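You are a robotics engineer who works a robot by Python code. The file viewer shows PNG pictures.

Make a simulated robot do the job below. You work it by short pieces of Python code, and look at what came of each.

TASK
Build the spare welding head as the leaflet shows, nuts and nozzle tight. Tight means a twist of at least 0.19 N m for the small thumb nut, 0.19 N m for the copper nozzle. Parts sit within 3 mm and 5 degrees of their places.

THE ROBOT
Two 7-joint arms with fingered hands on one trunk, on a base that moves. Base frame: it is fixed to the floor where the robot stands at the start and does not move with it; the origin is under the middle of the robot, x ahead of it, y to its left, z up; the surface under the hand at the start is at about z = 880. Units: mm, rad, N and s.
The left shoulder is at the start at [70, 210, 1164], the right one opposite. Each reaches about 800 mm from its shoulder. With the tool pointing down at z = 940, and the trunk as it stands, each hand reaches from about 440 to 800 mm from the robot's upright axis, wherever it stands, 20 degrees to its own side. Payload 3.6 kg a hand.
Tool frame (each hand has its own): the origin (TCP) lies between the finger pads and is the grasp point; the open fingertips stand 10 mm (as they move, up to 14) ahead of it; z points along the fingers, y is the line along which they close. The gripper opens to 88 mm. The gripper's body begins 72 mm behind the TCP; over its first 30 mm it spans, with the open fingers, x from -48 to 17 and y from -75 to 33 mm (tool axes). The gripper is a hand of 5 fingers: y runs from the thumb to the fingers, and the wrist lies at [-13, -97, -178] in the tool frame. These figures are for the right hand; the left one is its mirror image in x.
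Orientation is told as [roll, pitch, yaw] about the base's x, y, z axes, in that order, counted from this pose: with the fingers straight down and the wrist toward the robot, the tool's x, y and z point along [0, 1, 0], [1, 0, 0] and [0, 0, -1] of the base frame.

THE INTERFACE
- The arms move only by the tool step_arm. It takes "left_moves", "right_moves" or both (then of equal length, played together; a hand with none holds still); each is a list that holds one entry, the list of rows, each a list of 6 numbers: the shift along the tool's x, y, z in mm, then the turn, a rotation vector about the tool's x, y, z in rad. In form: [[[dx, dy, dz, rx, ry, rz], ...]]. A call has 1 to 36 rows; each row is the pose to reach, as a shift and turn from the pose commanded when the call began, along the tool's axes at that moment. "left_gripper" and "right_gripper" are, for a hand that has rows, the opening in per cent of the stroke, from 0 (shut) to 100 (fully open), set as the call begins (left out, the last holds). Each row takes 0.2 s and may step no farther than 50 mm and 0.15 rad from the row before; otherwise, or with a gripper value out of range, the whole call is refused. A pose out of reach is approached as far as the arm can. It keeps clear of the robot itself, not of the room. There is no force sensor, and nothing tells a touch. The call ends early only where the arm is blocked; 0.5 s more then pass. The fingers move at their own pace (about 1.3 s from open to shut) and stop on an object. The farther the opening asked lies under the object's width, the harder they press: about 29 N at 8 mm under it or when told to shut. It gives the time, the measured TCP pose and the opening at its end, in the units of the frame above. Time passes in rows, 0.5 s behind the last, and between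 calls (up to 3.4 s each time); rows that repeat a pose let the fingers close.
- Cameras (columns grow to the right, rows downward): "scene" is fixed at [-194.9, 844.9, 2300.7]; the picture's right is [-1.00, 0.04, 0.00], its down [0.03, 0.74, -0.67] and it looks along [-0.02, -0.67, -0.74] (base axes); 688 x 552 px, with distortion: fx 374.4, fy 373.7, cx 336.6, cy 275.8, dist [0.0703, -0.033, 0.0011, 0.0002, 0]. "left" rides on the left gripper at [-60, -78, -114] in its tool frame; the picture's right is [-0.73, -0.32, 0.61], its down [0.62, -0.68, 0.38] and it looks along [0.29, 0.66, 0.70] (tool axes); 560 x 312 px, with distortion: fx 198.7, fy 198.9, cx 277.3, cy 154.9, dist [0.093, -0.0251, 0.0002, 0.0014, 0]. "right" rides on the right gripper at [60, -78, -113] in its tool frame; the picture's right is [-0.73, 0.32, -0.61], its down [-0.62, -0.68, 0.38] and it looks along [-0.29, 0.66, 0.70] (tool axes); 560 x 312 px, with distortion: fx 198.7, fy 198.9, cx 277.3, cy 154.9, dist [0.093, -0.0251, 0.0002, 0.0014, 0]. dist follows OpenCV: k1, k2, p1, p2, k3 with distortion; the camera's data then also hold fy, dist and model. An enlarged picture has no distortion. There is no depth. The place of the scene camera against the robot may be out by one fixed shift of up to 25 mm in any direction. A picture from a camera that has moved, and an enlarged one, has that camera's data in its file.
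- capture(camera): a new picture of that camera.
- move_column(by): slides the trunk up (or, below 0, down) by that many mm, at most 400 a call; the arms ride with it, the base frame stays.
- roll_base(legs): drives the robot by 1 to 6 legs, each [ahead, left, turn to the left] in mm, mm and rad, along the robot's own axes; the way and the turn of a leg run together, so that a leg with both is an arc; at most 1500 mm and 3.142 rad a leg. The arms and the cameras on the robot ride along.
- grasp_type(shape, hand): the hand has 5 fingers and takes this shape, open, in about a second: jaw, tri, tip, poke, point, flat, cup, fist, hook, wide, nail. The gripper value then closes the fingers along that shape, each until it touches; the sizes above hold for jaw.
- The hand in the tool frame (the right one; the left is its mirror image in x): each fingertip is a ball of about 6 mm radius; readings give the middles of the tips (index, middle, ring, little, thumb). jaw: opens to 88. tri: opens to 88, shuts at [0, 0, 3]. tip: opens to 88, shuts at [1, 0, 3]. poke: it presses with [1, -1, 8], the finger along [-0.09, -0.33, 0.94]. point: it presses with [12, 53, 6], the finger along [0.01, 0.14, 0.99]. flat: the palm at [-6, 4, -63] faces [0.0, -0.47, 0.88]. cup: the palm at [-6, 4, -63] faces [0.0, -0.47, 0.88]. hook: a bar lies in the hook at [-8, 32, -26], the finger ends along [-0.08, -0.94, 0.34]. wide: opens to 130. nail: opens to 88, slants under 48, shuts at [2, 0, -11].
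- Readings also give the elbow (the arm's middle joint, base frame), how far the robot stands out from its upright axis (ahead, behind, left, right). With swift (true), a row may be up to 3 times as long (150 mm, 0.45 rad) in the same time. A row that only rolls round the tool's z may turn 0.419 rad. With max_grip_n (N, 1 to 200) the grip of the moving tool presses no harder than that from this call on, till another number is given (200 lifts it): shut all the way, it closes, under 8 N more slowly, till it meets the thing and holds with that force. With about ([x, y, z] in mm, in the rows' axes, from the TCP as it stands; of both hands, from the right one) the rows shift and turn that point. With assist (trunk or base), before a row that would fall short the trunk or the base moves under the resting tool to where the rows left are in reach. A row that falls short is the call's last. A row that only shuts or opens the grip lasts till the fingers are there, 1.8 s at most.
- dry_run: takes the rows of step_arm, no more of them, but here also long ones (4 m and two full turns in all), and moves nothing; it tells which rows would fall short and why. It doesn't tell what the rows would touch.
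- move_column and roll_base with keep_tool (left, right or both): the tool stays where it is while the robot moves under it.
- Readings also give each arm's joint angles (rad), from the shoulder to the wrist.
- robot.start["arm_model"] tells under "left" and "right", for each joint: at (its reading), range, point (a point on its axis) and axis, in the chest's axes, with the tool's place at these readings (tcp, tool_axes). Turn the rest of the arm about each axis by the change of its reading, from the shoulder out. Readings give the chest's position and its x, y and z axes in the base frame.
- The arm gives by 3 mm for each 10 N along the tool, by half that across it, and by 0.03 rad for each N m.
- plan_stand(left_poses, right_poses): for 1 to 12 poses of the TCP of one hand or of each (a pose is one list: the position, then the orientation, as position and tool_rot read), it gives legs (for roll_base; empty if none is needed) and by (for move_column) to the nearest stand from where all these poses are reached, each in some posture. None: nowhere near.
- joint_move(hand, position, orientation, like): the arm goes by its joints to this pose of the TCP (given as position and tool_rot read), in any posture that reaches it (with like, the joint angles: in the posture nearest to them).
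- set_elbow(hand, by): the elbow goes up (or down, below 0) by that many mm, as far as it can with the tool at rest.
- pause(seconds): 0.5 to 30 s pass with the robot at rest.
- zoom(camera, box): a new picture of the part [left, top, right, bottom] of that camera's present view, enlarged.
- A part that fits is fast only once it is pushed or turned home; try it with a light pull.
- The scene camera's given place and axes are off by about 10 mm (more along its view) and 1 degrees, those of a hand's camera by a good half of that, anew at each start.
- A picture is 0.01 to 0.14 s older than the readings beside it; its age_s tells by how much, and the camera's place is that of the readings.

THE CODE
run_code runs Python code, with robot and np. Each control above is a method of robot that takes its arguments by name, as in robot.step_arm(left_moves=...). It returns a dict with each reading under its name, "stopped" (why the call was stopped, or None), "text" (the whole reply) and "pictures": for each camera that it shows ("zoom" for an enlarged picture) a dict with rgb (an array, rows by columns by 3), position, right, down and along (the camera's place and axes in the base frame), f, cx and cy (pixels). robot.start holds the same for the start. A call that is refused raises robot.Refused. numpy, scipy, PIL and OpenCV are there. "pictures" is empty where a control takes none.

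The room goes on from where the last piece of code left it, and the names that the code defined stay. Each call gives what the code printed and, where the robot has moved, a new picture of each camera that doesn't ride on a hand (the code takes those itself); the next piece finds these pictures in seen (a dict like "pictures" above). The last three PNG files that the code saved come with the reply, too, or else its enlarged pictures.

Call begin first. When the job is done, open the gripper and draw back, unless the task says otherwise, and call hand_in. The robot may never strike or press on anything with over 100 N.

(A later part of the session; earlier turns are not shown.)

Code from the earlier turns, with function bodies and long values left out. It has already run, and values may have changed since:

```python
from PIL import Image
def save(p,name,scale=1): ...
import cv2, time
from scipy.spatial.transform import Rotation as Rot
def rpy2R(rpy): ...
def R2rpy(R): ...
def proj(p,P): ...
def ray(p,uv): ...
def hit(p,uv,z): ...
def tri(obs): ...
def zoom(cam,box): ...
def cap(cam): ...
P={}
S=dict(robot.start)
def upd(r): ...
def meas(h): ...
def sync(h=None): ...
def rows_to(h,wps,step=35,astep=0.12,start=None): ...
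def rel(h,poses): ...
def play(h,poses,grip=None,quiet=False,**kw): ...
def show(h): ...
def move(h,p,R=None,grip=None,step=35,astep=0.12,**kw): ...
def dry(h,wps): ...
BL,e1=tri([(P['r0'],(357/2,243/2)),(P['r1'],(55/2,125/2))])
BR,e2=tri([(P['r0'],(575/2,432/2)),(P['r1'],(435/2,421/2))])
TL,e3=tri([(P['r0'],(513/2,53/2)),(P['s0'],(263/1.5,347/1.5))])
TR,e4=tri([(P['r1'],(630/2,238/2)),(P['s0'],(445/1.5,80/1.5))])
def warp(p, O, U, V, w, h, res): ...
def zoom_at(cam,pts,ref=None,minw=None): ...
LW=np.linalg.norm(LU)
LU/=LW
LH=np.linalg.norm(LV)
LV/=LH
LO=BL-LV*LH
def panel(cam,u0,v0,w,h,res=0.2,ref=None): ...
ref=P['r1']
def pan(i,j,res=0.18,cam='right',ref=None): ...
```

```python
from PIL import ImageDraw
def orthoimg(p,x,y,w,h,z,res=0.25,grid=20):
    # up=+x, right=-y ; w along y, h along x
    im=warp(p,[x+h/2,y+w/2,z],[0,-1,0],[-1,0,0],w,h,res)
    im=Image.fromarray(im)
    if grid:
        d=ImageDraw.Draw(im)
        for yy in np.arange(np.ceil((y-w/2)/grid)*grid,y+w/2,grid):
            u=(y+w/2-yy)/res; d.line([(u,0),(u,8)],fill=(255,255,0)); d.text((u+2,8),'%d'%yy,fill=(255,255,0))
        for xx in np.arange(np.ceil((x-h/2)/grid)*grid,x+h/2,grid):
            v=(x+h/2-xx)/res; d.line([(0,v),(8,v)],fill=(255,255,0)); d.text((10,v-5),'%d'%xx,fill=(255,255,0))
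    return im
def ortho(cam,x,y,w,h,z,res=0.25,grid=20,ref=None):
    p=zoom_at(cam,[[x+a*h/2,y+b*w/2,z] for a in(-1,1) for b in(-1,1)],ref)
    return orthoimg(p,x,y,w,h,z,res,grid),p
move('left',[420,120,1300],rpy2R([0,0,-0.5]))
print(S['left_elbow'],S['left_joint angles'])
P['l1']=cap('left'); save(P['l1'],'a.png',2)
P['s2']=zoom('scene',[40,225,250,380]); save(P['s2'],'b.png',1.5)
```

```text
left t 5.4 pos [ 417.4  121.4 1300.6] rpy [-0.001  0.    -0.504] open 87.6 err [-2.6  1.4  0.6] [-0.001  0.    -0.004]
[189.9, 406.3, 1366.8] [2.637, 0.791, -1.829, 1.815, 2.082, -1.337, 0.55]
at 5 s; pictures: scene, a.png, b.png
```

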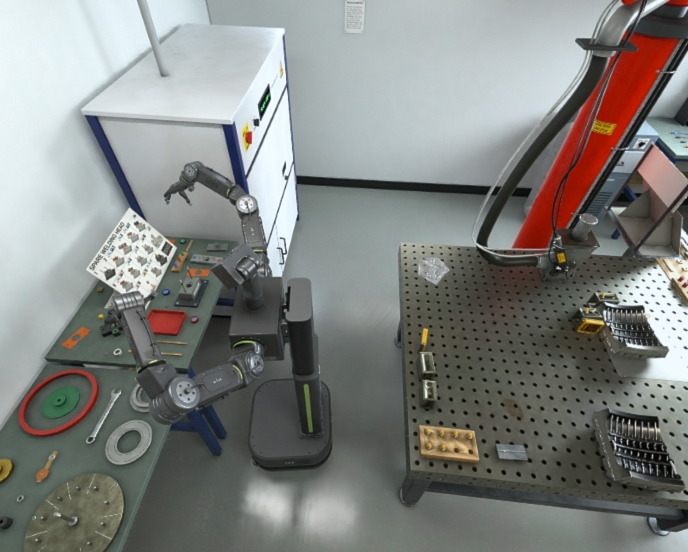

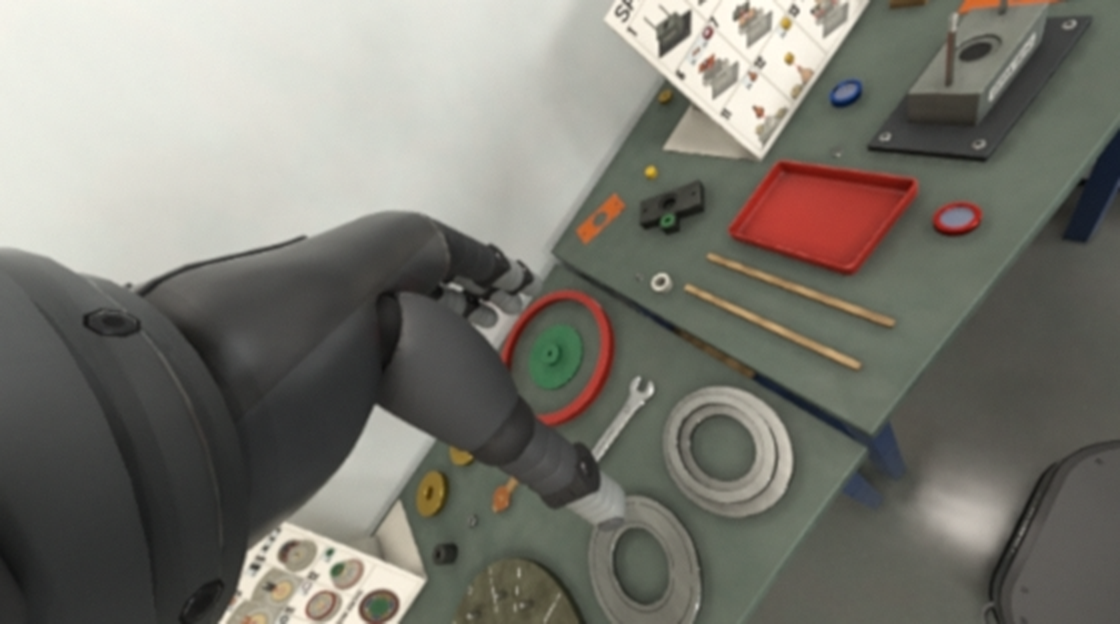

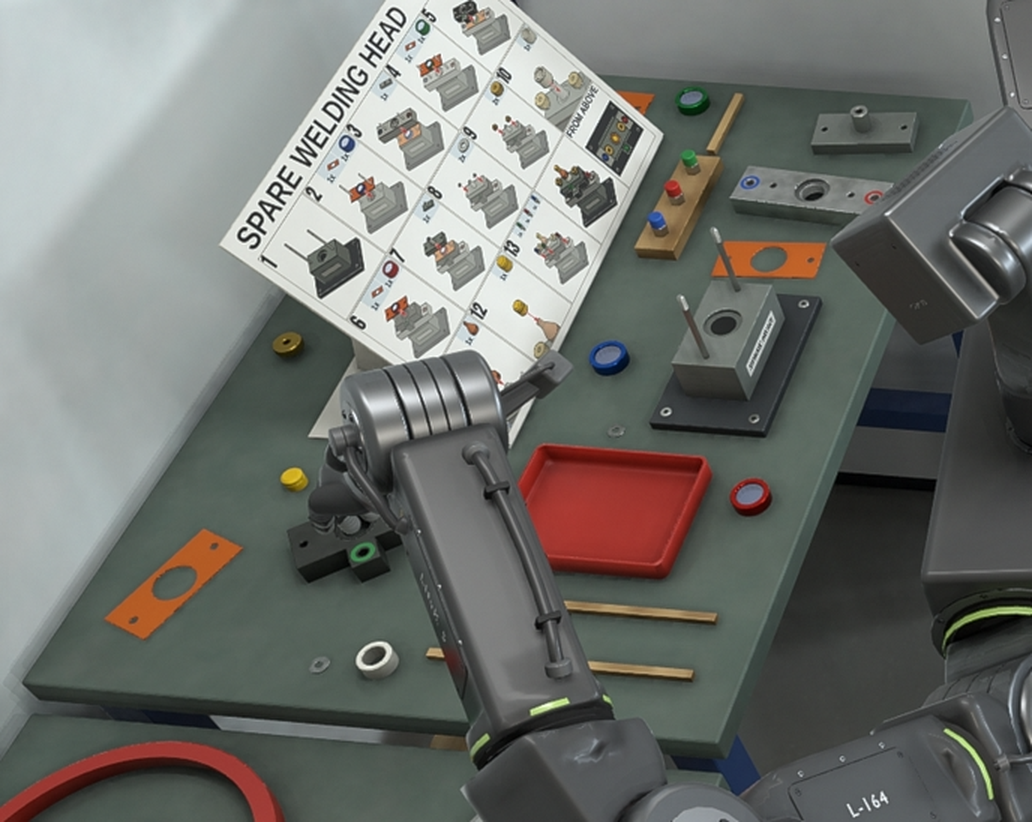

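```python
print(hit(P['s2'],(288/1.5,343/1.5),888), hit(P['s2'],(293/1.5,478/1.5),888),hit(P['s2'],(609/1.5,356/1.5),888),hit(P['s2'],(376/1.5,657/1.5),888))
for pos,rpy in [([720,-50,1150],[0,-0.3,-0.9]),([750,-80,1150],[0,-0.5,-0.9]),([700,-80,1200],[0,-0.5,-0.9]),([780,-100,1150],[0,-0.7,-0.8])]:
    print(pos,rpy,dry('left',[(pos,rpy2R(rpy))]))
```

```text
[[ 901.881 -386.729  888.   ]] [[ 836.782 -223.71   888.   ]] [[ 587.667 -358.707  888.   ]] [[696.883 -32.368 888.   ]]
[720, -50, 1150] [0, -0.3, -0.9] every row is in reach
left fingertips at the last pose, as now bent (base frame): [[746.0, -90.0, 1163.0], [757.0, -82.0, 1163.0], [768.0, -73.0, 1166.0], [774.0, -59.0, 1180.0], [691.0, -12.0, 1135.0]]
[750, -80, 1150] [0, -0.5, -0.9] left hand would fall short: row 5 (row 5: the arm is stretched; short by 10.0 mm and 0.017 rad; the last pose is in reach with the trunk moved by 100.0 mm; with assist the robot looks for a place from which the rows are in reach)
left fingertips at the last pose, as now bent (base frame): [[773.0, -117.0, 1173.0], [785.0, -109.0, 1172.0], [795.0, -100.0, 1175.0], [800.0, -84.0, 1188.0], [723.0, -45.0, 1126.0]]
[700, -80, 1200] [0, -0.5, -0.9] every row is in reach
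left fingertips at the last pose, as now bent (base frame): [[723.0, -117.0, 1223.0], [735.0, -109.0, 1222.0], [745.0, -100.0, 1225.0], [750.0, -84.0, 1238.0], [673.0, -45.0, 1176.0]]
[780, -100, 1150] [0, -0.7, -0.8] left hand would fall short: row 5 (row 5: the arm is stretched; short by 13.0 mm and 0.017 rad; no clear posture reaches the last pose from here; it does with the base 100.0 mm ahead and 0.0 to the left; with assist the robot looks for a place from which the rows are in reach)
left fingertips at the last pose, as now bent (base frame): [[803.0, -131.0, 1181.0], [814.0, -122.0, 1181.0], [823.0, -111.0, 1183.0], [824.0, -93.0, 1194.0], [754.0, -72.0, 1118.0]]
at 5 s; pictures: scene
```

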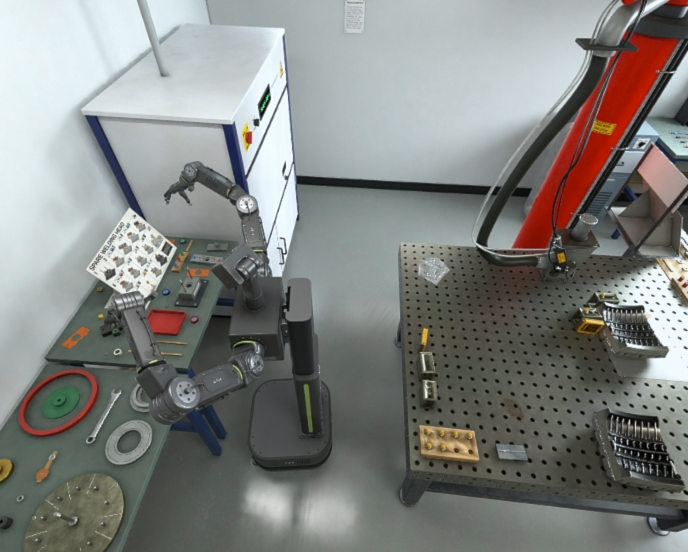

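```python
move('left',[730,-40,1130],rpy2R([0,-0.3,-0.9]))
print(S['left_elbow'],S['left_joint angles'])
P['l2']=cap('left'); save(P['l2'],'a.png',2)
print(P['l2']['position'])
```

```text
left t 8.5 pos [ 728.   -38.9 1129.5] rpy [-0.004 -0.296 -0.9  ] open 87.6 err [-2.   1.1 -0.5] [ 0.001  0.005 -0.001]
[368.1, 171.2, 1219.4] [1.751, -0.035, -1.545, 0.361, 2.124, -0.929, -0.628]
[ 615.     8.6 1214.8]
at 9 s; pictures: scene, a.png
```

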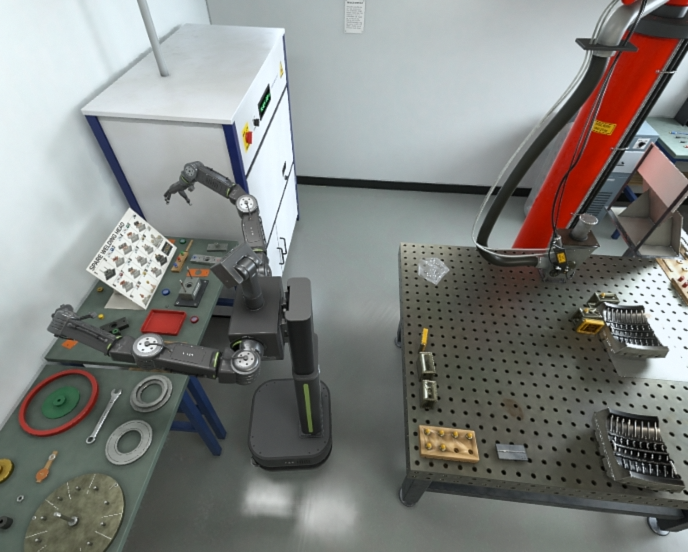

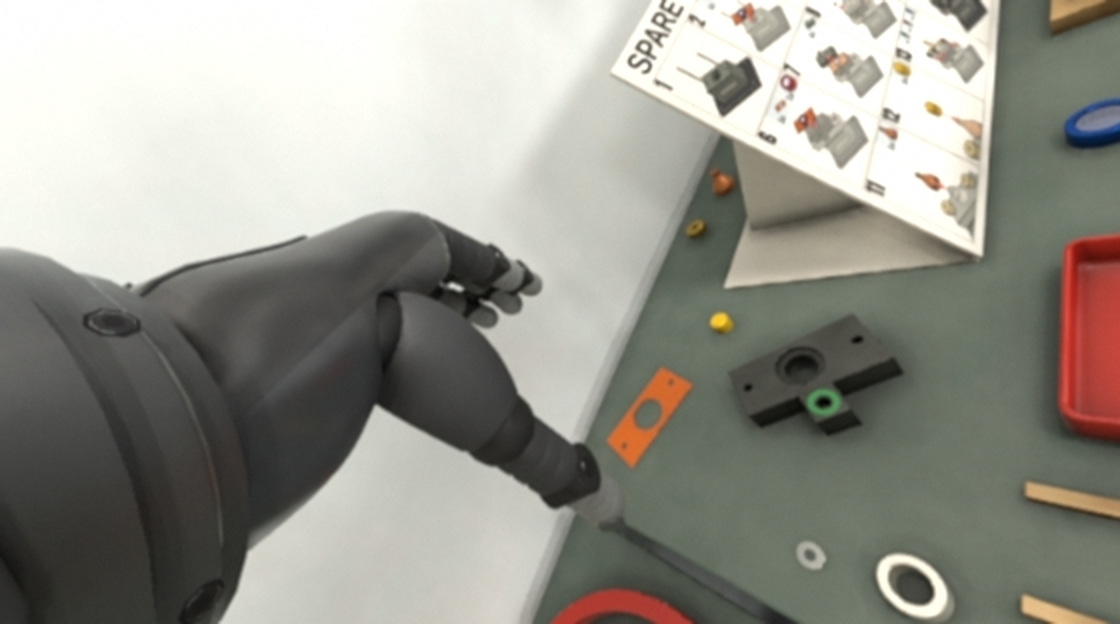

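```python
P['l2z']=zoom('left',[310,55,430,175]); save(P['l2z'],'a.png',2)
for n,uv in dict(noz=(722,184),nut=(695,228),cap=(721,322),gask=(649,415),black=(800,365),washer=(811,555),ring=(912,586),foot1=(724,287),foot2=(979,260),wall1=(600,400),wall2=(712,160)).items():
    print(n,hit(P['l2'],np.array(uv)/2,886))
print(tri([(P['l2'],(695/2,228/2)),(P['s2'],(288/1.5,343/1.5))]))
print(tri([(P['l2'],(612/2,73/2)),(P['r0'],(513/2,53/2)),(P['l1'],(605/2,19/2))]))
im,p=ortho('left',760,-130,300,380,882,0.4,ref=P['l2']); im.save('b.png')
```

```text
noz [[ 859.003 -485.546  886.   ]]
nut [[ 883.691 -411.035  886.   ]]
cap [[ 819.994 -244.443  886.   ]]
gask [[ 880.614 -135.838  886.   ]]
black [[ 744.215 -188.746  886.   ]]
washer [[732.616 -48.799 886.   ]]
ring [[684.867 -47.768 886.   ]]
foot1 [[ 824.35  -292.811  886.   ]]
foot2 [[ 638.139 -269.908  886.   ]]
wall1 [[ 956.18  -151.274  886.   ]]
wall2 [[ 886.838 -556.635  886.   ]]
(array([ 830.552, -315.71 ,  965.212]), [9.04, 9.04])
(array([ 777.767, -281.835, 1149.489]), [5.45, 7.45, 6.0])
at 9 s; pictures: a.png, b.png
```

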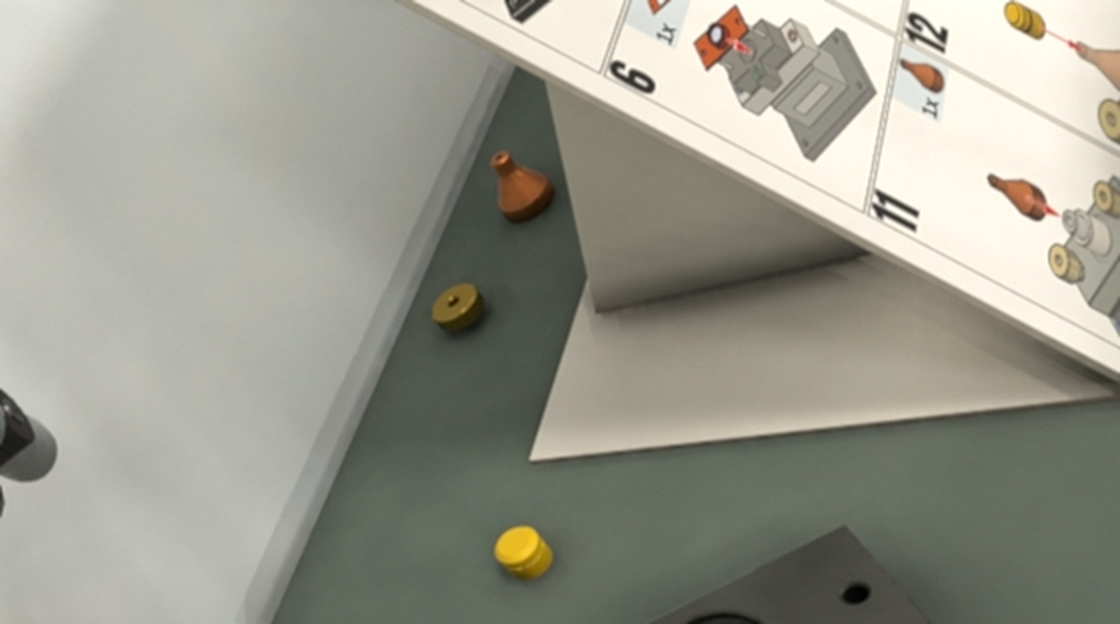

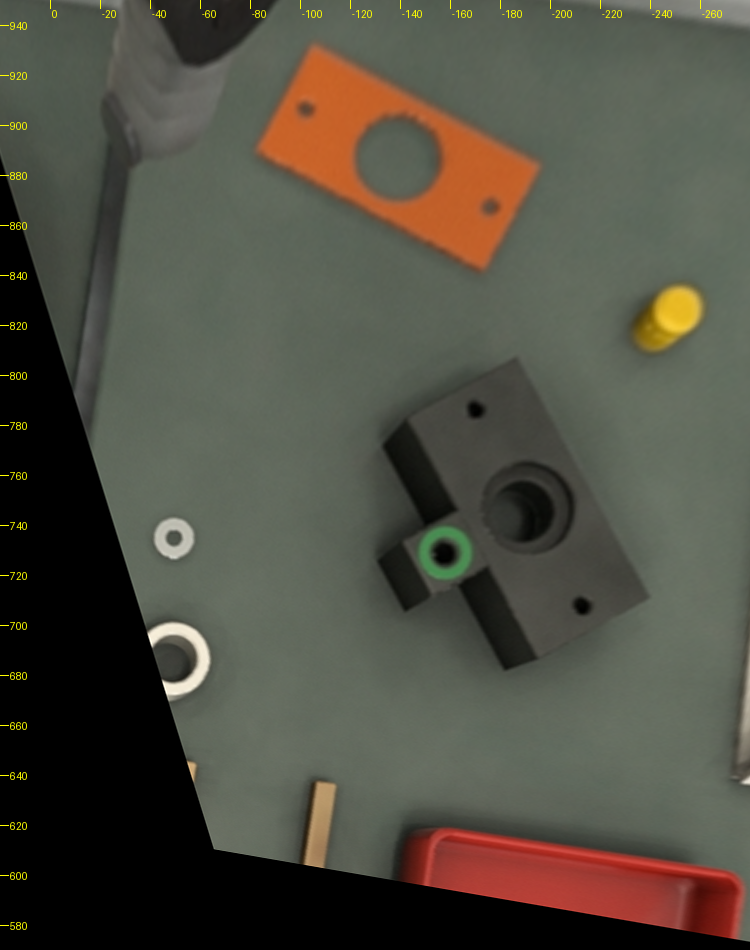

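```python
P['s3']=zoom('scene',[140,230,360,480]); save(P['s3'],'a.png',1.6)
P['s4']=zoom('scene',[165,255,280,350]); save(P['s4'],'b.png',1.3)
print(S['stands out'])
s=P['s1']
for n,uv,z in [('leg2 foot',(219,453),0),('leg1 foot',(224,437),0),('base FR',(255,385),200),('base FL',(250,455),200),('base RL',(330,455),200)]:
    print(n,hit(s,uv,z))
```

```text
[792.0, 267.0, 267.0, 691.0]
leg2 foot [[451.216 108.798   0.   ]]
leg1 foot [[438.13   22.006   0.   ]]
base FR [[ 251.629 -195.678  200.   ]]
base FL [[232.7   190.439 200.   ]]
base RL [[-183.925  208.332  200.   ]]
at 9 s; pictures: a.png, b.png
```

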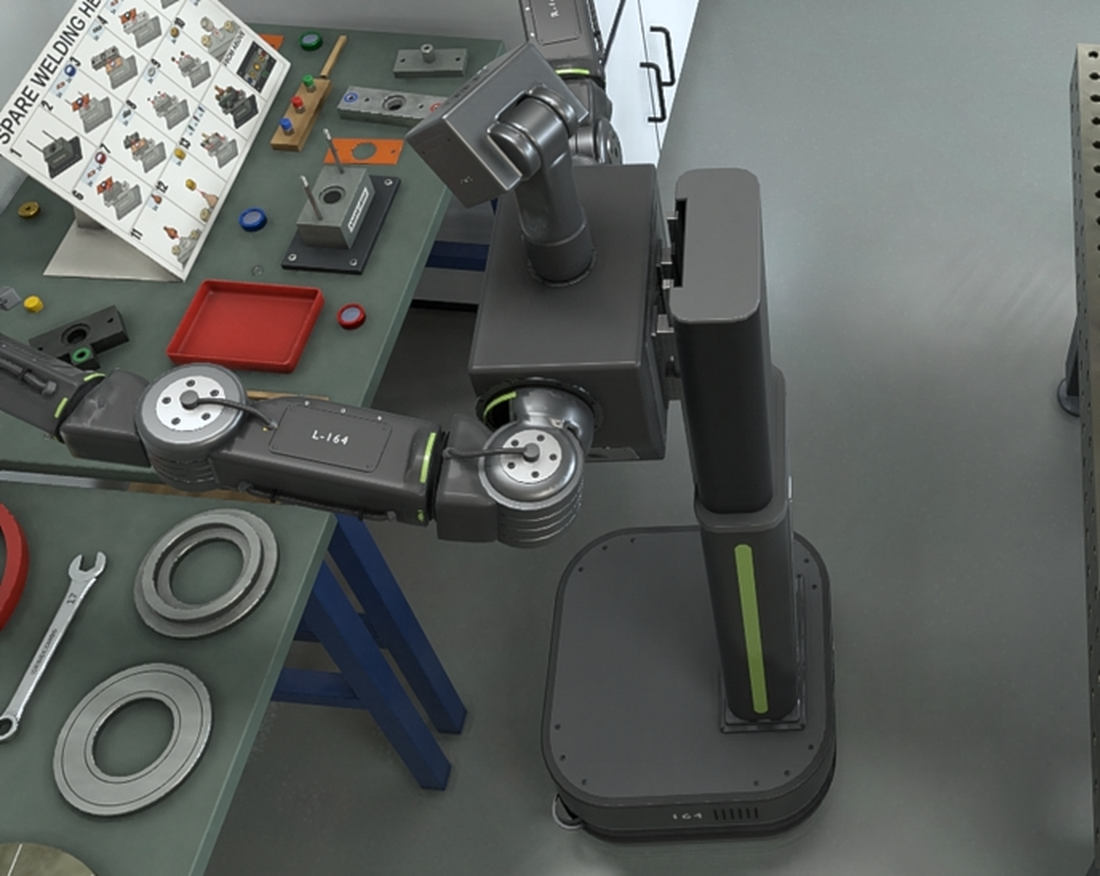

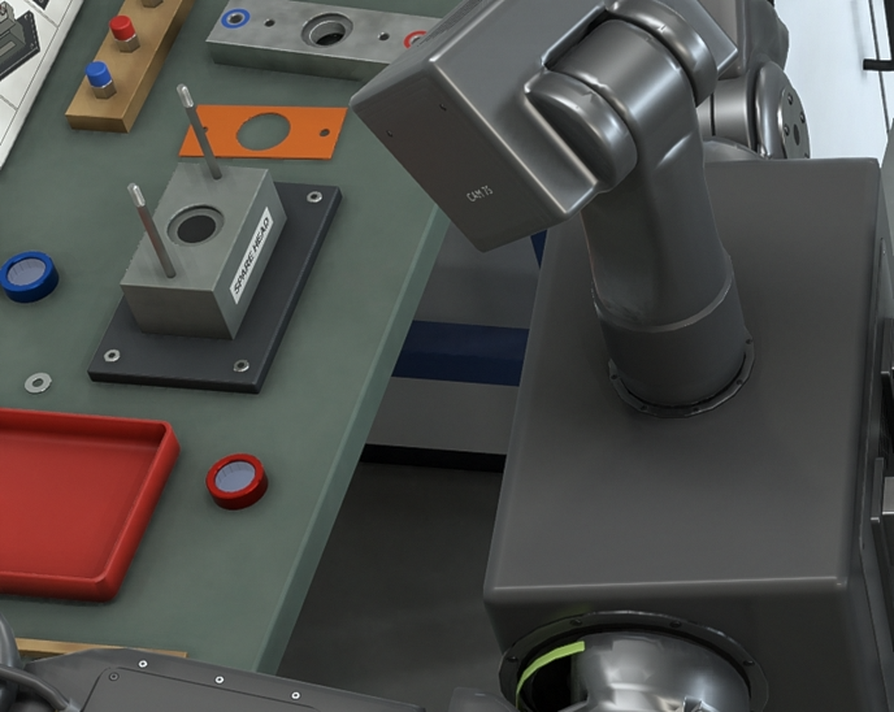

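```python
move('left',[430,150,1200],rpy2R([0,0,-0.3]))
move('right',[440,-600,1200],rpy2R([0,0,-0.9]))
print(S['right_elbow'],S['right_joint angles'])
P['r2']=cap('right'); save(P['r2'],'a.png',2)
move('right',[330,-560,1250],rpy2R([0,0,-1.3]))
print(S['right_elbow'],S['right_joint angles'])
P['r3']=cap('right'); save(P['r3'],'b.png',2)
```

```text
left t 11.5 pos [ 434.9  149.4 1200.4] rpy [ 0.004 -0.006 -0.303] open 87.6 err [ 4.9 -0.6  0.4] [ 0.002 -0.007 -0.003]
right t 13.8 pos [ 439.2 -597.7 1202. ] rpy [ 0.002 -0.005 -0.898] open 87.9 err [-0.8  2.3  2. ] [-0.003 -0.005  0.002]
[87.9, -436.6, 1372.8] [0.051, 2.335, -0.241, 1.456, 1.908, -1.025, 0.782]
right t 15.6 pos [ 331.  -559.4 1252.5] rpy [-0.004 -0.002 -1.298] open 87.9 err [1.  0.6 2.5] [-0.003  0.003  0.002]
[11.2, -389.9, 1410.4] [0.351, 2.553, -0.377, 1.735, 1.894, -1.285, 1.171]
at 16 s; pictures: scene, a.png, b.png
```

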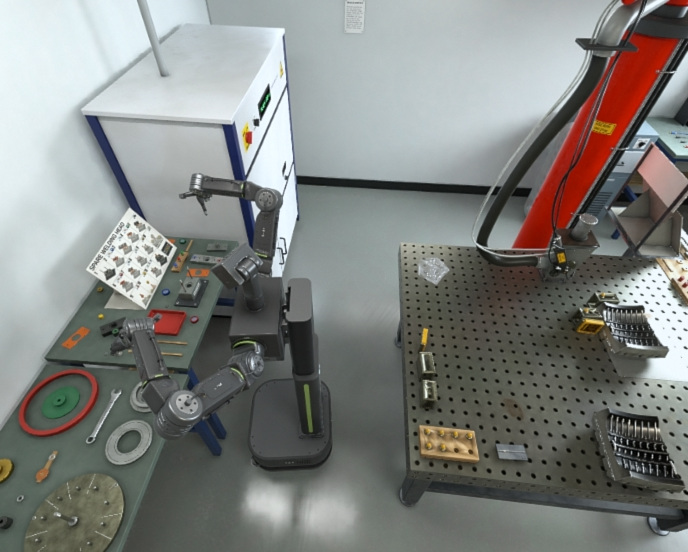

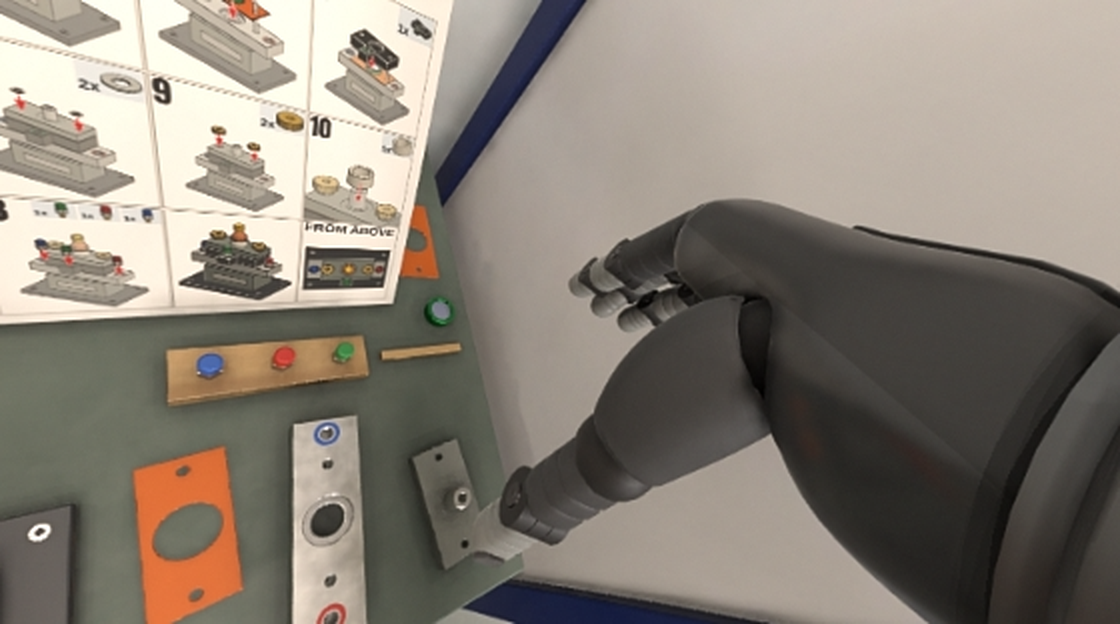

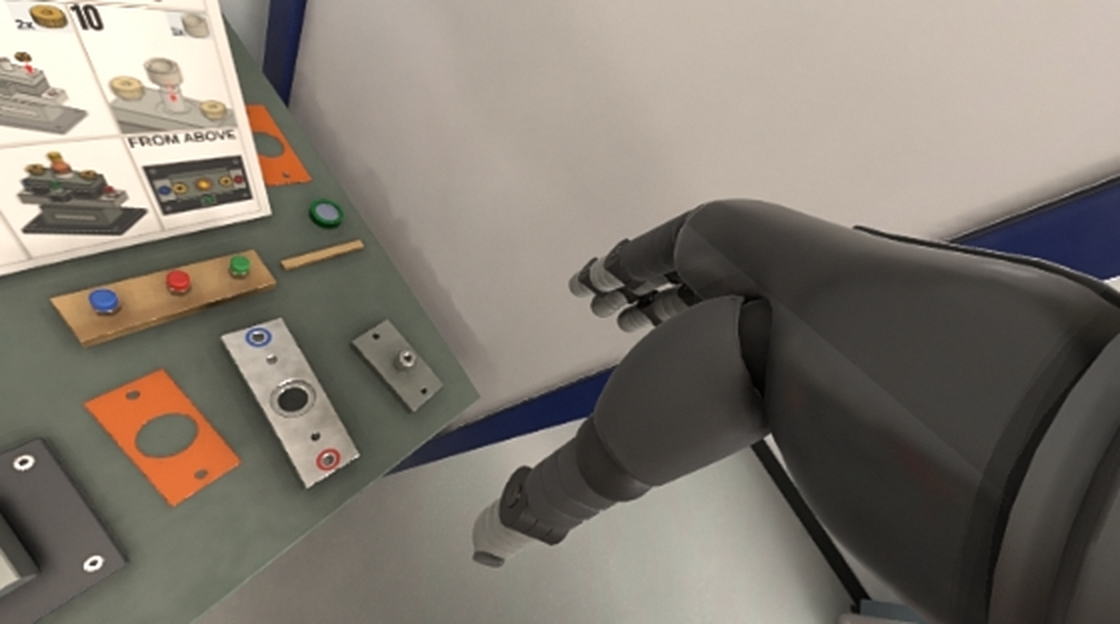

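```python
def plane_of(p,a,b):
    d=ray(p,[a,b]); n=np.cross(d[0],d[1]); n/=np.linalg.norm(n); return n,n@p['position']
def line_at_z(pl,z):
    A=np.array([q[0][:2] for q in pl]); b=np.array([q[1]-q[0][2]*z for q in pl]); return np.linalg.lstsq(A,b,rcond=None)[0]
pl=[plane_of(P['r2'],(520/2,578/2),(765/2,620/2)),plane_of(P['r3'],(470/2,421/2),(1110/2,179/2))]
print('front post',[line_at_z(pl,z) for z in (700,900,1200)])
pl=[plane_of(P['r2'],(443/2,204/2),(583/2,3/2)),plane_of(P['r3'],(289/2,103/2),(306/2,3/2)),plane_of(P['r1'],(540/2,397/2),(1110/2,120/2))]
print('rear post',[line_at_z(pl,z) for z in (700,900,1200)])
print('table corner',tri([(P['r2'],(524/2,567/2)),(P['r3'],(480/2,397/2))]))
print('table far corner',hit(P['r2'],(428/2,150/2),880),hit(P['r1'],(568/2,330/2),880))
im,p=ortho('right',520,-620,380,420,882,0.45,ref=P['r3']); im.save('a.png')
```

```text
front post [array([ 234.122, -797.049]), array([ 232.98 , -794.035]), array([ 231.266, -789.515])]
rear post [array([ 769.279, -840.736]), array([ 776.417, -846.021]), array([ 787.122, -853.948])]
table corner (array([ 280.625, -745.402,  881.445]), [0.69, 0.69])
table far corner [[ 831.61  -816.189  880.   ]] [[ 878.255 -814.926  880.   ]]
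at 16 s; pictures: a.png
```

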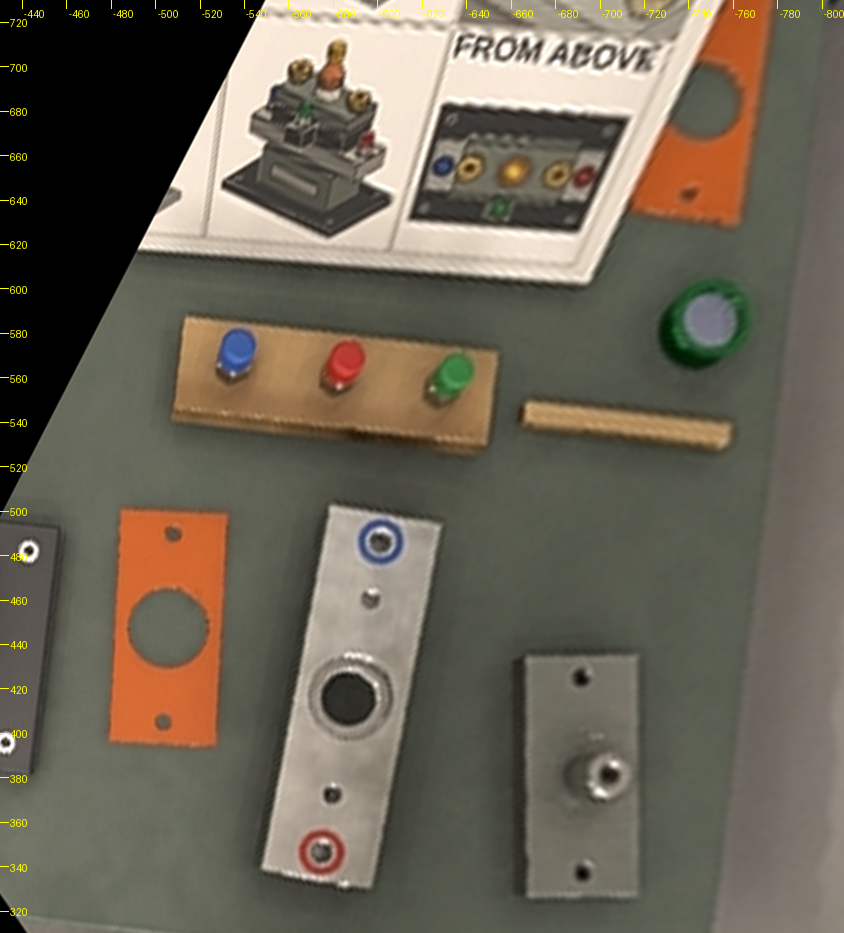

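```python
def base(): return np.array(S['robot x, y, heading'],float)
def drive(x,y,th,**kw):
    b=base(); d=np.array([x-b[0],y-b[1]]); dth=th-b[2]
    # straight leg with no turn, then a turn on the spot
    c,s=np.cos(b[2]),np.sin(b[2]); legs=[]
    if np.linalg.norm(d)>2: legs.append([float(c*d[0]+s*d[1]),float(-s*d[0]+c*d[1]),0.0])
    if abs(dth)>0.004: legs.append([0.0,0.0,float(dth)])
    r=upd(robot.roll_base(legs=legs,**kw)); sync(); print('base',base(),r['stopped']); return r
def column(by,**kw):
    r=upd(robot.move_column(by=float(by),**kw)); sync(); print('chest',S['chest position'],r['stopped']); return r
def go(h,p,R=None,grip=None,step=35,astep=0.12,settle=1,**kw):
    ps=rows_to(h,[(p,R)],step,astep); ps+= [ps[-1]]*settle
    return play(h,ps,grip,**kw)
go('right',[430,-270,1200],rpy2R([0,0,0.1]))
print(S['right_elbow'],S['right_joint angles'])
drive(-60,-170,-0.12)
show('left');show('right'); print(S['right_elbow'],S['left_elbow'],S['chest position'],S['chest axes'])
P['r4']=cap('right'); save(P['r4'],'a.png',2)
P['l4']=cap('left'); save(P['l4'],'b.png',2)
```

```text
right t 18.9 pos [ 427.6 -268.4 1200.8] rpy [0.003 0.001 0.1  ] open 87.9 err [-2.4  1.6  0.8] [ 0.003  0.001 -0.   ]
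[79.5, -438.2, 1372.5] [0.091, 2.276, 0.323, 2.1, 2.026, -0.97, 0.614]
base [ -62.4   -170.6     -0.129] None
left t 21.2 pos [ 387.8  -75.7 1200.5] rpy [-0.002  0.001 -0.431] open 87.6 err [0. 0. 0.] [0. 0. 0.]
right t 21.2 pos [ 329.2 -489.6 1201.5] rpy [ 0.002  0.002 -0.027] open 87.9 err [0. 0. 0.] [0. 0. 0.]
[-39.3, -616.8, 1371.6] [173.1, 236.0, 1342.5] [-59.8, -170.4, 1163.2] [[0.9918, -0.1275, -0.002], [0.1275, 0.9918, -0.0011], [0.0021, 0.0008, 1.0]]
at 21 s; pictures: scene, a.png, b.png
```

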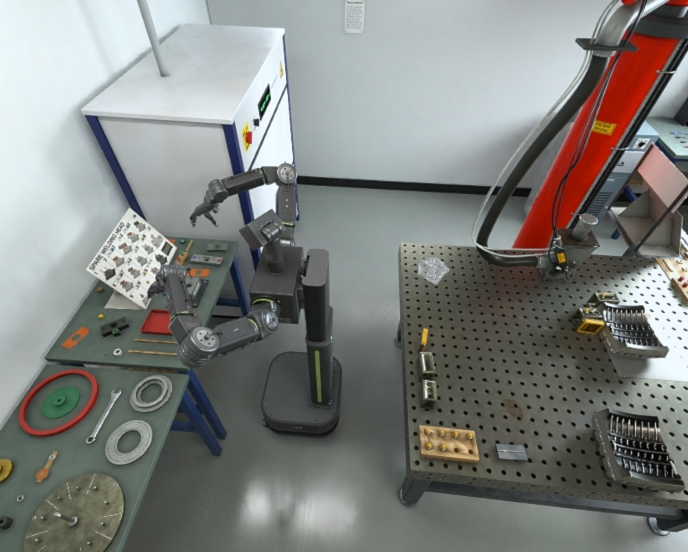

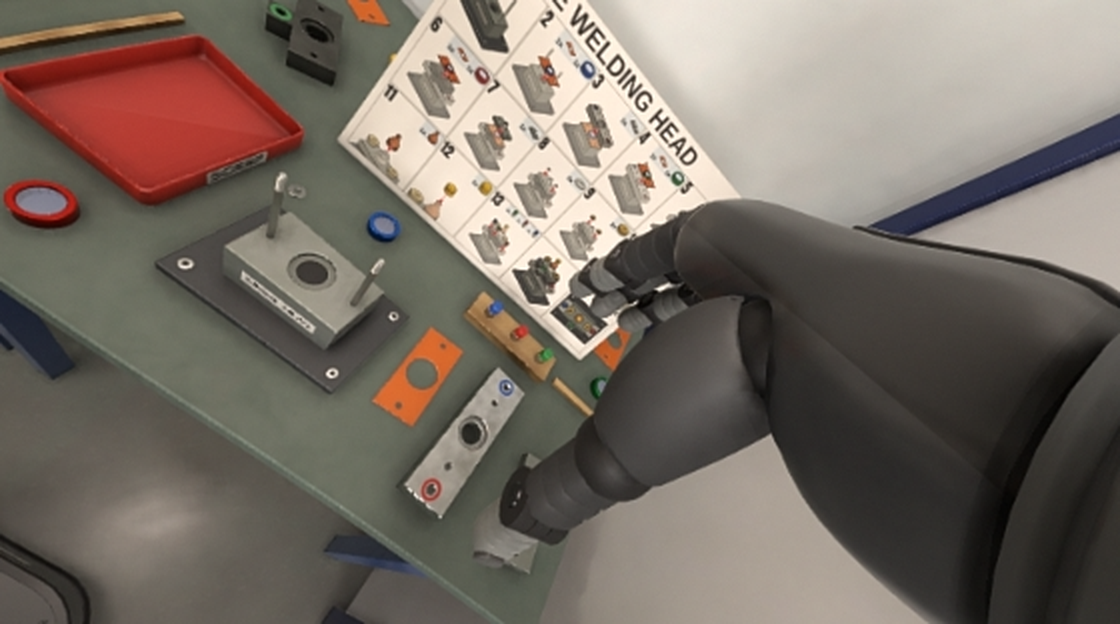

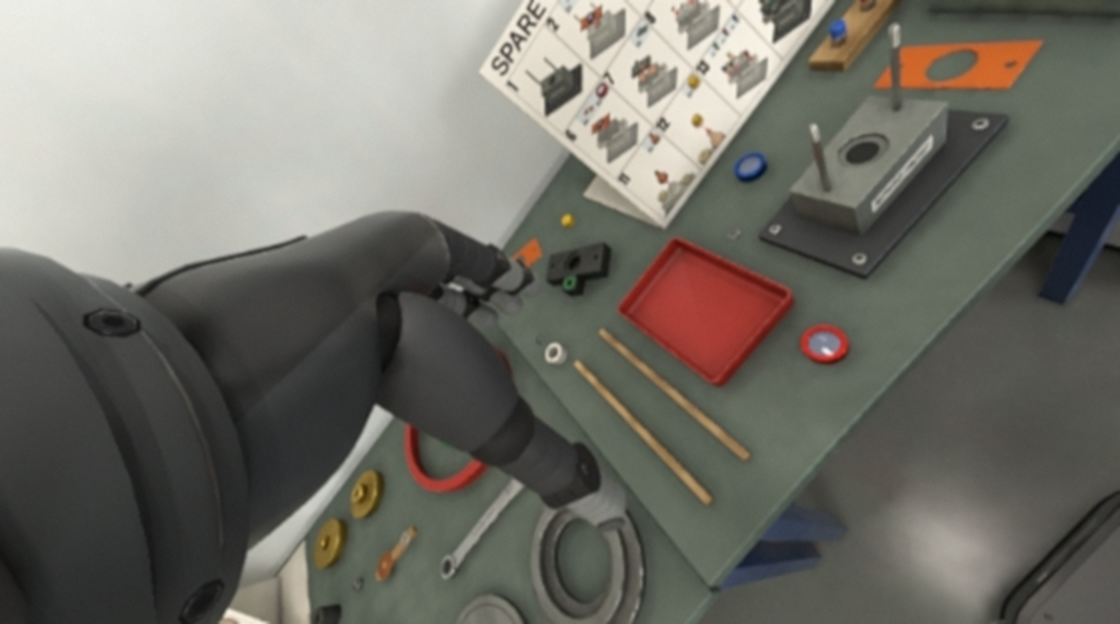

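```python
AM=robot.start['arm_model']
def chest(): return np.array(S['chest position'],float),np.array(S['chest axes'],float).T
def fk_chest(h,q):
    m=AM[h]; R=np.eye(3); t=np.zeros(3); pts=[]; axs=[]
    for i in range(7):
        a=np.array(m['axis'][i]);a=a/np.linalg.norm(a);p=np.array(m['point'][i])
        pts.append(R@p+t); axs.append(R@a)
        Ri=Rot.from_rotvec(a*(q[i]-m['at'][i])).as_matrix()
        t=R@(p-Ri@p)+t; R=R@Ri
    return R@np.array(m['tcp'])+t, R@np.array(m['tool_axes']).T, np.array(pts),np.array(axs)
def fk(h,q,ch=None):
    c,C=ch or chest(); p,R,pts,axs=fk_chest(h,q)
    return C@p+c,C@R,pts@C.T+c,axs@C.T
for h in('left','right'):
    p,R,pts,_=fk(h,S[h+'_joint angles']); print(h,p-meas(h)[0],Rot.from_matrix(R@meas(h)[1].T).as_rotvec(),pts[3],S[h+'_elbow'])
    print(np.linalg.norm(pts[3]-pts[1]),np.linalg.norm(pts[5]-pts[3]))
CAL={'left':[],'right':[]}
def calview(h):
    ref=cap(h); tiles=[]
    for u0 in (0,140,280):
        for v0 in (30,165):
            O=LO+LU*u0+LV*v0; pts=np.array([O,O+LU*140,O+LV*135,O+LU*140+LV*135])
            if ((pts-ref['position'])@ref['along']).min()<60: continue
            c=proj(ref,pts.mean(0))[0]
            if not(0<c[0]<560 and 0<c[1]<312): continue
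            tiles.append(zoom_at(h,pts,ref))
    head=zoom_at(h,[[x,y,z] for x in(385,520) for y in (-270,-455) for z in (885,1000)],ref)
    CAL[h].append(dict(ref=ref,tiles=tiles,head=head,tcp=meas(h),q=S[h+'_joint angles']))
    return ref
t0=time.time(); calview('right'); print(time.time()-t0)
poses=[([450,-600,1170],[0,0,-0.6]),([420,-560,1120],[0,-0.45,-0.7]),([430,-620,1200],[0.3,-0.3,-0.1]),([470,-560,1250],[-0.35,-0.1,-0.5]),([400,-450,1130],[0,-0.3,-0.9]),([480,-500,1270],[0,0.15,-0.7]),([380,-600,1100],[-0.3,-0.4,-0.1])]
for pos,rpy in poses: print(pos,rpy,dry('right',[(pos,rpy2R(rpy))])[:150].split('\n')[0])
```

```text
left [-1.909  2.674 -0.264] [-0.    -0.004 -0.001] [ 175.238  239.952 1340.47 ] [173.1, 236.0, 1342.5]
308.08730977268027 292.6224172443818
right [-1.227  1.827  0.925] [-0.    -0.002 -0.001] [ -38.659 -612.071 1372.457] [-39.3, -616.8, 1371.6]
308.23394832038514 292.67322113915685
2.9612770080566406
[450, -600, 1170] [0, 0, -0.6] every row is in reach
[420, -560, 1120] [0, -0.45, -0.7] every row is in reach
[430, -620, 1200] [0.3, -0.3, -0.1] every row is in reach
[470, -560, 1250] [-0.35, -0.1, -0.5] every row is in reach
[400, -450, 1130] [0, -0.3, -0.9] right hand would fall short: row 4 (row 4: joint 2, 6 at its end (1 is at the shoulder); short by 10.0 mm and 0.087 rad; another posture of the arm re
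[480, -500, 1270] [0, 0.15, -0.7] right hand would fall short: row 3 (row 3: joint 2, 6 at its end (1 is at the shoulder); short by 27.0 mm and 0.105 rad; another posture of the arm re
[380, -600, 1100] [-0.3, -0.4, -0.1] every row is in reach
at 21 s; pictures: scene, 064_zoom.png, 065_zoom.png, 066_zoom.png
```

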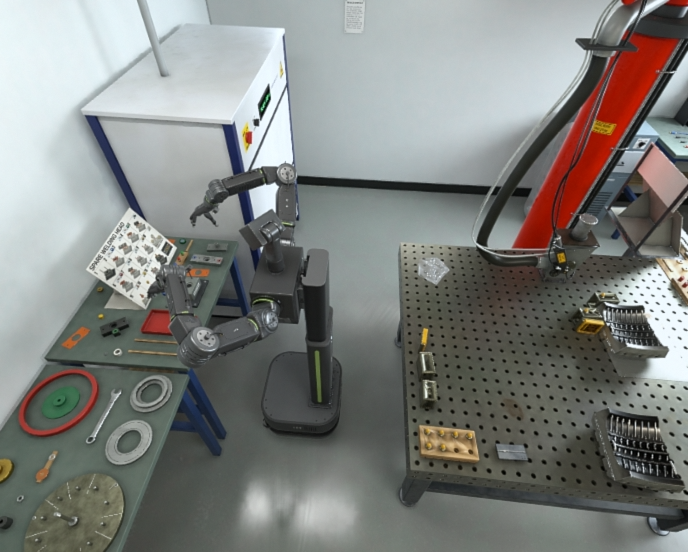

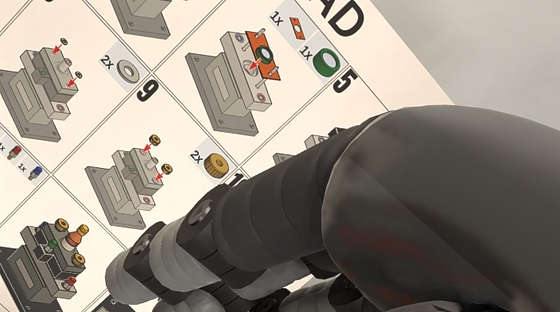

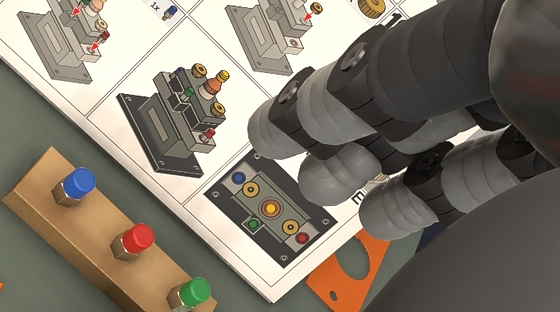

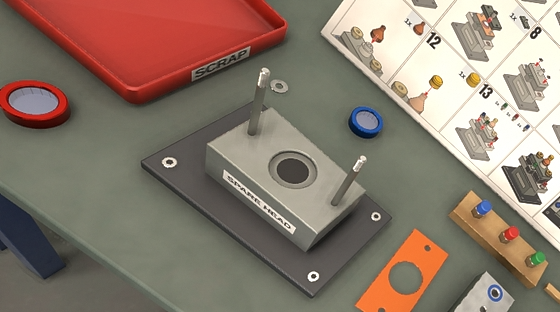

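```python
TH=-0.115; TU=np.array([np.cos(TH),np.sin(TH),0]); TV=np.array([-np.sin(TH),np.cos(TH),0]); EZ=np.array([0,0,1.])
def sd_box(X,O,A,lo,hi):
    L=(X-O)@A; d=np.maximum(np.array(lo)-L,L-np.array(hi))
    return np.linalg.norm(np.maximum(d,0),axis=1)+np.minimum(d.max(1),0)
TA=np.stack([TU,TV,EZ],1); TO=np.array([280.6,-745.4,0])
ENV={'table':(TO,TA,[0,0,840],[620,2000,880]),
     'cab':(TO,TA,[-95,-1400,0],[640,-45,1520]),
     'wall':(TO,TA,[630,-2000,0],[900,2000,3000]),
     'leaf':(LO,np.stack([LU,LV,np.cross(LU,LV)],1),[-2,-3,-4],[425,300,4]),
     'head':(np.array([453,-362,0.]),TA,[-30,-52,880],[30,52,1005])}
def body(h,q,ch=None):
    p,R,pts,_=fk(h,q,ch); sx=1 if h=='right' else -1; out=[]
    def seg(n,a,b,r0,r1,k=8):
        for t in np.linspace(0,1,k): out.append((n,a+(b-a)*t,r0+(r1-r0)*t))
    T=lambda x,y,z:p+R@np.array([sx*x,y,z])
    seg('upper',pts[1],pts[3],55,62); seg('fore',pts[3],pts[5],55,48)
    seg('palm',pts[5],T(-13,-25,-85),48,42,5); seg('fing',T(-13,-10,-75),T(-12,25,-40),38,32,3)
    seg('cam',T(30,-75,-135),T(62,-82,-118),20,25,3)
    return out
def clear(h,q,ch=None,skip=()):
    b=body(h,q,ch); X=np.array([x[1] for x in b]); r=np.array([x[2] for x in b]); res={}
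    for k,e in ENV.items():
        if k in skip: continue
        d=sd_box(X,*e)-r; i=d.argmin(); res[k]=(round(float(d[i])),b[i][0])
    return res
def ik(h,p,R,q0,ch=None,it=60,w=None):
    q=np.array(q0,float); lim=np.array(AM[h]['range']); ch=ch or chest()
    for _ in range(it):
        pp,RR,pts,axs=fk(h,q,ch)
        e=np.r_[(p-pp)/300,Rot.from_matrix(R@RR.T).as_rotvec()]
        if np.linalg.norm(e)<3e-4: break
        J=np.vstack([np.cross(axs,pp-pts).T/300,axs.T]); free=np.ones(7,bool)
        for _2 in range(4):
            Jf=J*free; dq=Jf.T@np.linalg.solve(Jf@Jf.T+1e-3*np.eye(6),e)
            bad=((q<=lim[:,0]+1e-6)&(dq<0))|((q>=lim[:,1]-1e-6)&(dq>0))
            if not bad.any(): break
            free&=~bad
        m=np.abs(dq).max(); dq*=min(1,0.3/max(m,1e-9)); q=np.clip(q+dq,lim[:,0],lim[:,1])
    return q,np.linalg.norm(e[:3])*300,np.linalg.norm(e[3:])
def predict(h,wps,q=None):
    q=np.array(S[h+'_joint angles']) if q is None else q; worst={}; me=0
    for p,R in rows_to(h,wps,30,0.1):
        q,ep,er=ik(h,p,R,q); me=max(me,ep)
        for k,v in clear(h,q).items():
            if k not in worst or v[0]<worst[k][0]: worst[k]=v
    return dict(q=q.round(2),miss=round(me,1),**worst)
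def state(h): print(h,'q',S[h+'_joint angles'],'elbow',S[h+'_elbow'],clear(h,S[h+'_joint angles']))
state('right');state('left')
poses=[([450,-600,1170],[0,0,-0.6]),([420,-560,1120],[0,-0.45,-0.7]),([430,-600,1200],[0.25,-0.3,-0.1]),([470,-560,1250],[-0.35,-0.1,-0.5]),([380,-600,1100],[-0.3,-0.4,-0.1]),([420,-560,1130],[0,0,0.25])]
for pos,rpy in poses: print(pos,rpy,predict('right',[(pos,rpy2R(rpy))]))
```

```text
right q [0.089, 2.278, 0.325, 2.098, 2.028, -0.97, 0.616] elbow [-39.3, -616.8, 1371.6] {'table': (330, 'fing'), 'cab': (188, 'fore'), 'wall': (555, 'fing'), 'leaf': (374, 'fing'), 'head': (230, 'fing')}
left q [2.642, 0.902, -2.051, 2.103, 1.834, -1.171, 0.84] elbow [173.1, 236.0, 1342.5] {'table': (328, 'fing'), 'cab': (667, 'cam'), 'wall': (543, 'fing'), 'leaf': (390, 'fing'), 'head': (300, 'fing')}
[450, -600, 1170] [0, 0, -0.6] {'q': array([-0.35,  2.54,  0.25,  1.61,  1.95, -0.88,  0.95]), 'miss': np.float64(0.0), 'table': (298, 'fing'), 'cab': (155, 'fing'), 'wall': (430, 'fing'), 'leaf': (256, 'fing'), 'head': (229, 'fing')}
[420, -560, 1120] [0, -0.45, -0.7] {'q': array([-0.3 ,  2.57,  0.21,  2.2 ,  0.94, -1.  ,  2.1 ]), 'miss': np.float64(0.0), 'table': (255, 'fing'), 'cab': (186, 'upper'), 'wall': (483, 'fing'), 'leaf': (274, 'fing'), 'head': (169, 'cam')}
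[430, -600, 1200] [0.25, -0.3, -0.1] {'q': array([-0.15,  2.  ,  0.33,  1.74,  1.99, -0.68,  0.33]), 'miss': np.float64(0.0), 'table': (330, 'fing'), 'cab': (79, 'fore'), 'wall': (453, 'fing'), 'leaf': (293, 'fing'), 'head': (236, 'fing')}
[470, -560, 1250] [-0.35, -0.1, -0.5] {'q': array([-0.54,  2.57,  0.75,  1.45,  1.59, -1.38,  0.86]), 'miss': np.float64(0.0), 'table': (337, 'fing'), 'cab': (171, 'upper'), 'wall': (411, 'fing'), 'leaf': (288, 'fing'), 'head': (236, 'fing')}
[380, -600, 1100] [-0.3, -0.4, -0.1] {'q': array([ 0.02,  2.1 , -0.06,  2.3 ,  0.72, -0.8 ,  1.31]), 'miss': np.float64(0.0), 'table': (236, 'fing'), 'cab': (147, 'fore'), 'wall': (509, 'fing'), 'leaf': (285, 'fing'), 'head': (197, 'cam')}
[420, -560, 1130] [0, 0, 0.25] {'q': array([-0.39,  2.15,  0.45,  1.73,  2.09, -0.83,  0.01]), 'miss': np.float64(0.0), 'table': (258, 'fing'), 'cab': (104, 'fore'), 'wall': (453, 'fing'), 'leaf': (251, 'fing'), 'head': (191, 'fing')}
at 21 s; pictures: none, as the robot has not moved
```

```python
def thumb(ps,name,cols=3,scale=0.8):
    ims=[np.asarray(p['rgb']).astype(np.uint8) for p in ps]
    while len(ims)%cols: ims.append(np.zeros_like(ims[0]))
    g=np.vstack([np.hstack(ims[i:i+cols]) for i in range(0,len(ims),cols)])
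    Image.fromarray(cv2.resize(g,None,fx=scale,fy=scale,interpolation=cv2.INTER_AREA if scale<1 else cv2.INTER_CUBIC)).save(name)
for pos,rpy in poses:
    r=go('right',pos,rpy2R(rpy),settle=2); state('right')
    if r['stopped']: break
    calview('right')
thumb([c['ref'] for c in CAL['right']],'a.png')
```

```text
right t 23.6 pos [ 448.  -604.7 1171. ] rpy [-0.003 -0.002 -0.598] open 87.9 err [-2.  -4.7  1. ] [-0.004  0.     0.002]
right q [-0.426, 2.358, 0.483, 1.625, 1.726, -1.072, 1.016] elbow [70.8, -610.7, 1360.7] {'table': (300, 'fing'), 'cab': (135, 'fore'), 'wall': (434, 'fing'), 'leaf': (261, 'fing'), 'head': (263, 'fing')}
right t 25.1 pos [ 420.1 -564.8 1120.1] rpy [-0.002 -0.448 -0.697] open 87.9 err [ 0.1 -4.8  0.1] [-0.     0.003  0.002]
right q [-0.382, 2.344, 0.386, 2.204, 0.908, -1.192, 1.93] elbow [60.7, -612.6, 1362.9] {'table': (256, 'fing'), 'cab': (144, 'upper'), 'wall': (485, 'fing'), 'leaf': (276, 'fing'), 'head': (171, 'cam')}
right t 27.1 pos [ 429.4 -603.1 1201.8] rpy [ 0.249 -0.299 -0.098] open 87.9 err [-0.6 -3.1  1.8] [-0.001  0.001  0.002]
right q [-0.185, 1.958, 0.421, 1.742, 1.927, -0.735, 0.361] elbow [-5.9, -673.1, 1284.2] {'table': (332, 'fing'), 'cab': (74, 'fore'), 'wall': (455, 'fing'), 'leaf': (297, 'fing'), 'head': (287, 'fing')}
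right t 29.3 pos [ 470.  -561.6 1250.9] rpy [-0.347 -0.099 -0.499] open 87.9 err [ 0.  -1.6  0.9] [ 0.003 -0.001  0.001]
right q [-0.532, 2.567, 0.742, 1.454, 1.595, -1.379, 0.862] elbow [116.9, -558.9, 1383.7] {'table': (384, 'fing'), 'cab': (170, 'upper'), 'wall': (415, 'fing'), 'leaf': (292, 'fing'), 'head': (296, 'fing')}
right t 31.3 pos [ 381.4 -604.  1099.8] rpy [-0.302 -0.401 -0.098] open 87.9 err [ 1.4 -4.  -0.2] [-0.002 -0.001  0.001]
right q [-0.229, 1.663, 0.407, 2.3, 0.773, -1.117, 0.901] elbow [-26.6, -697.6, 1194.3] {'table': (236, 'fing'), 'cab': (126, 'fore'), 'wall': (511, 'fing'), 'leaf': (287, 'fing'), 'head': (199, 'cam')}
right t 33.2 pos [ 419.  -562.6 1130.9] rpy [0.001 0.004 0.251] open 87.9 err [-1.  -2.6  0.9] [-0.     0.004  0.001]
right q [-0.482, 2.065, 0.625, 1.744, 1.969, -0.935, 0.075] elbow [39.4, -658.9, 1297.3] {'table': (259, 'fing'), 'cab': (95, 'fore'), 'wall': (457, 'fing'), 'leaf': (254, 'fing'), 'head': (193, 'fing')}
at 33 s; pictures: scene, a.png
```

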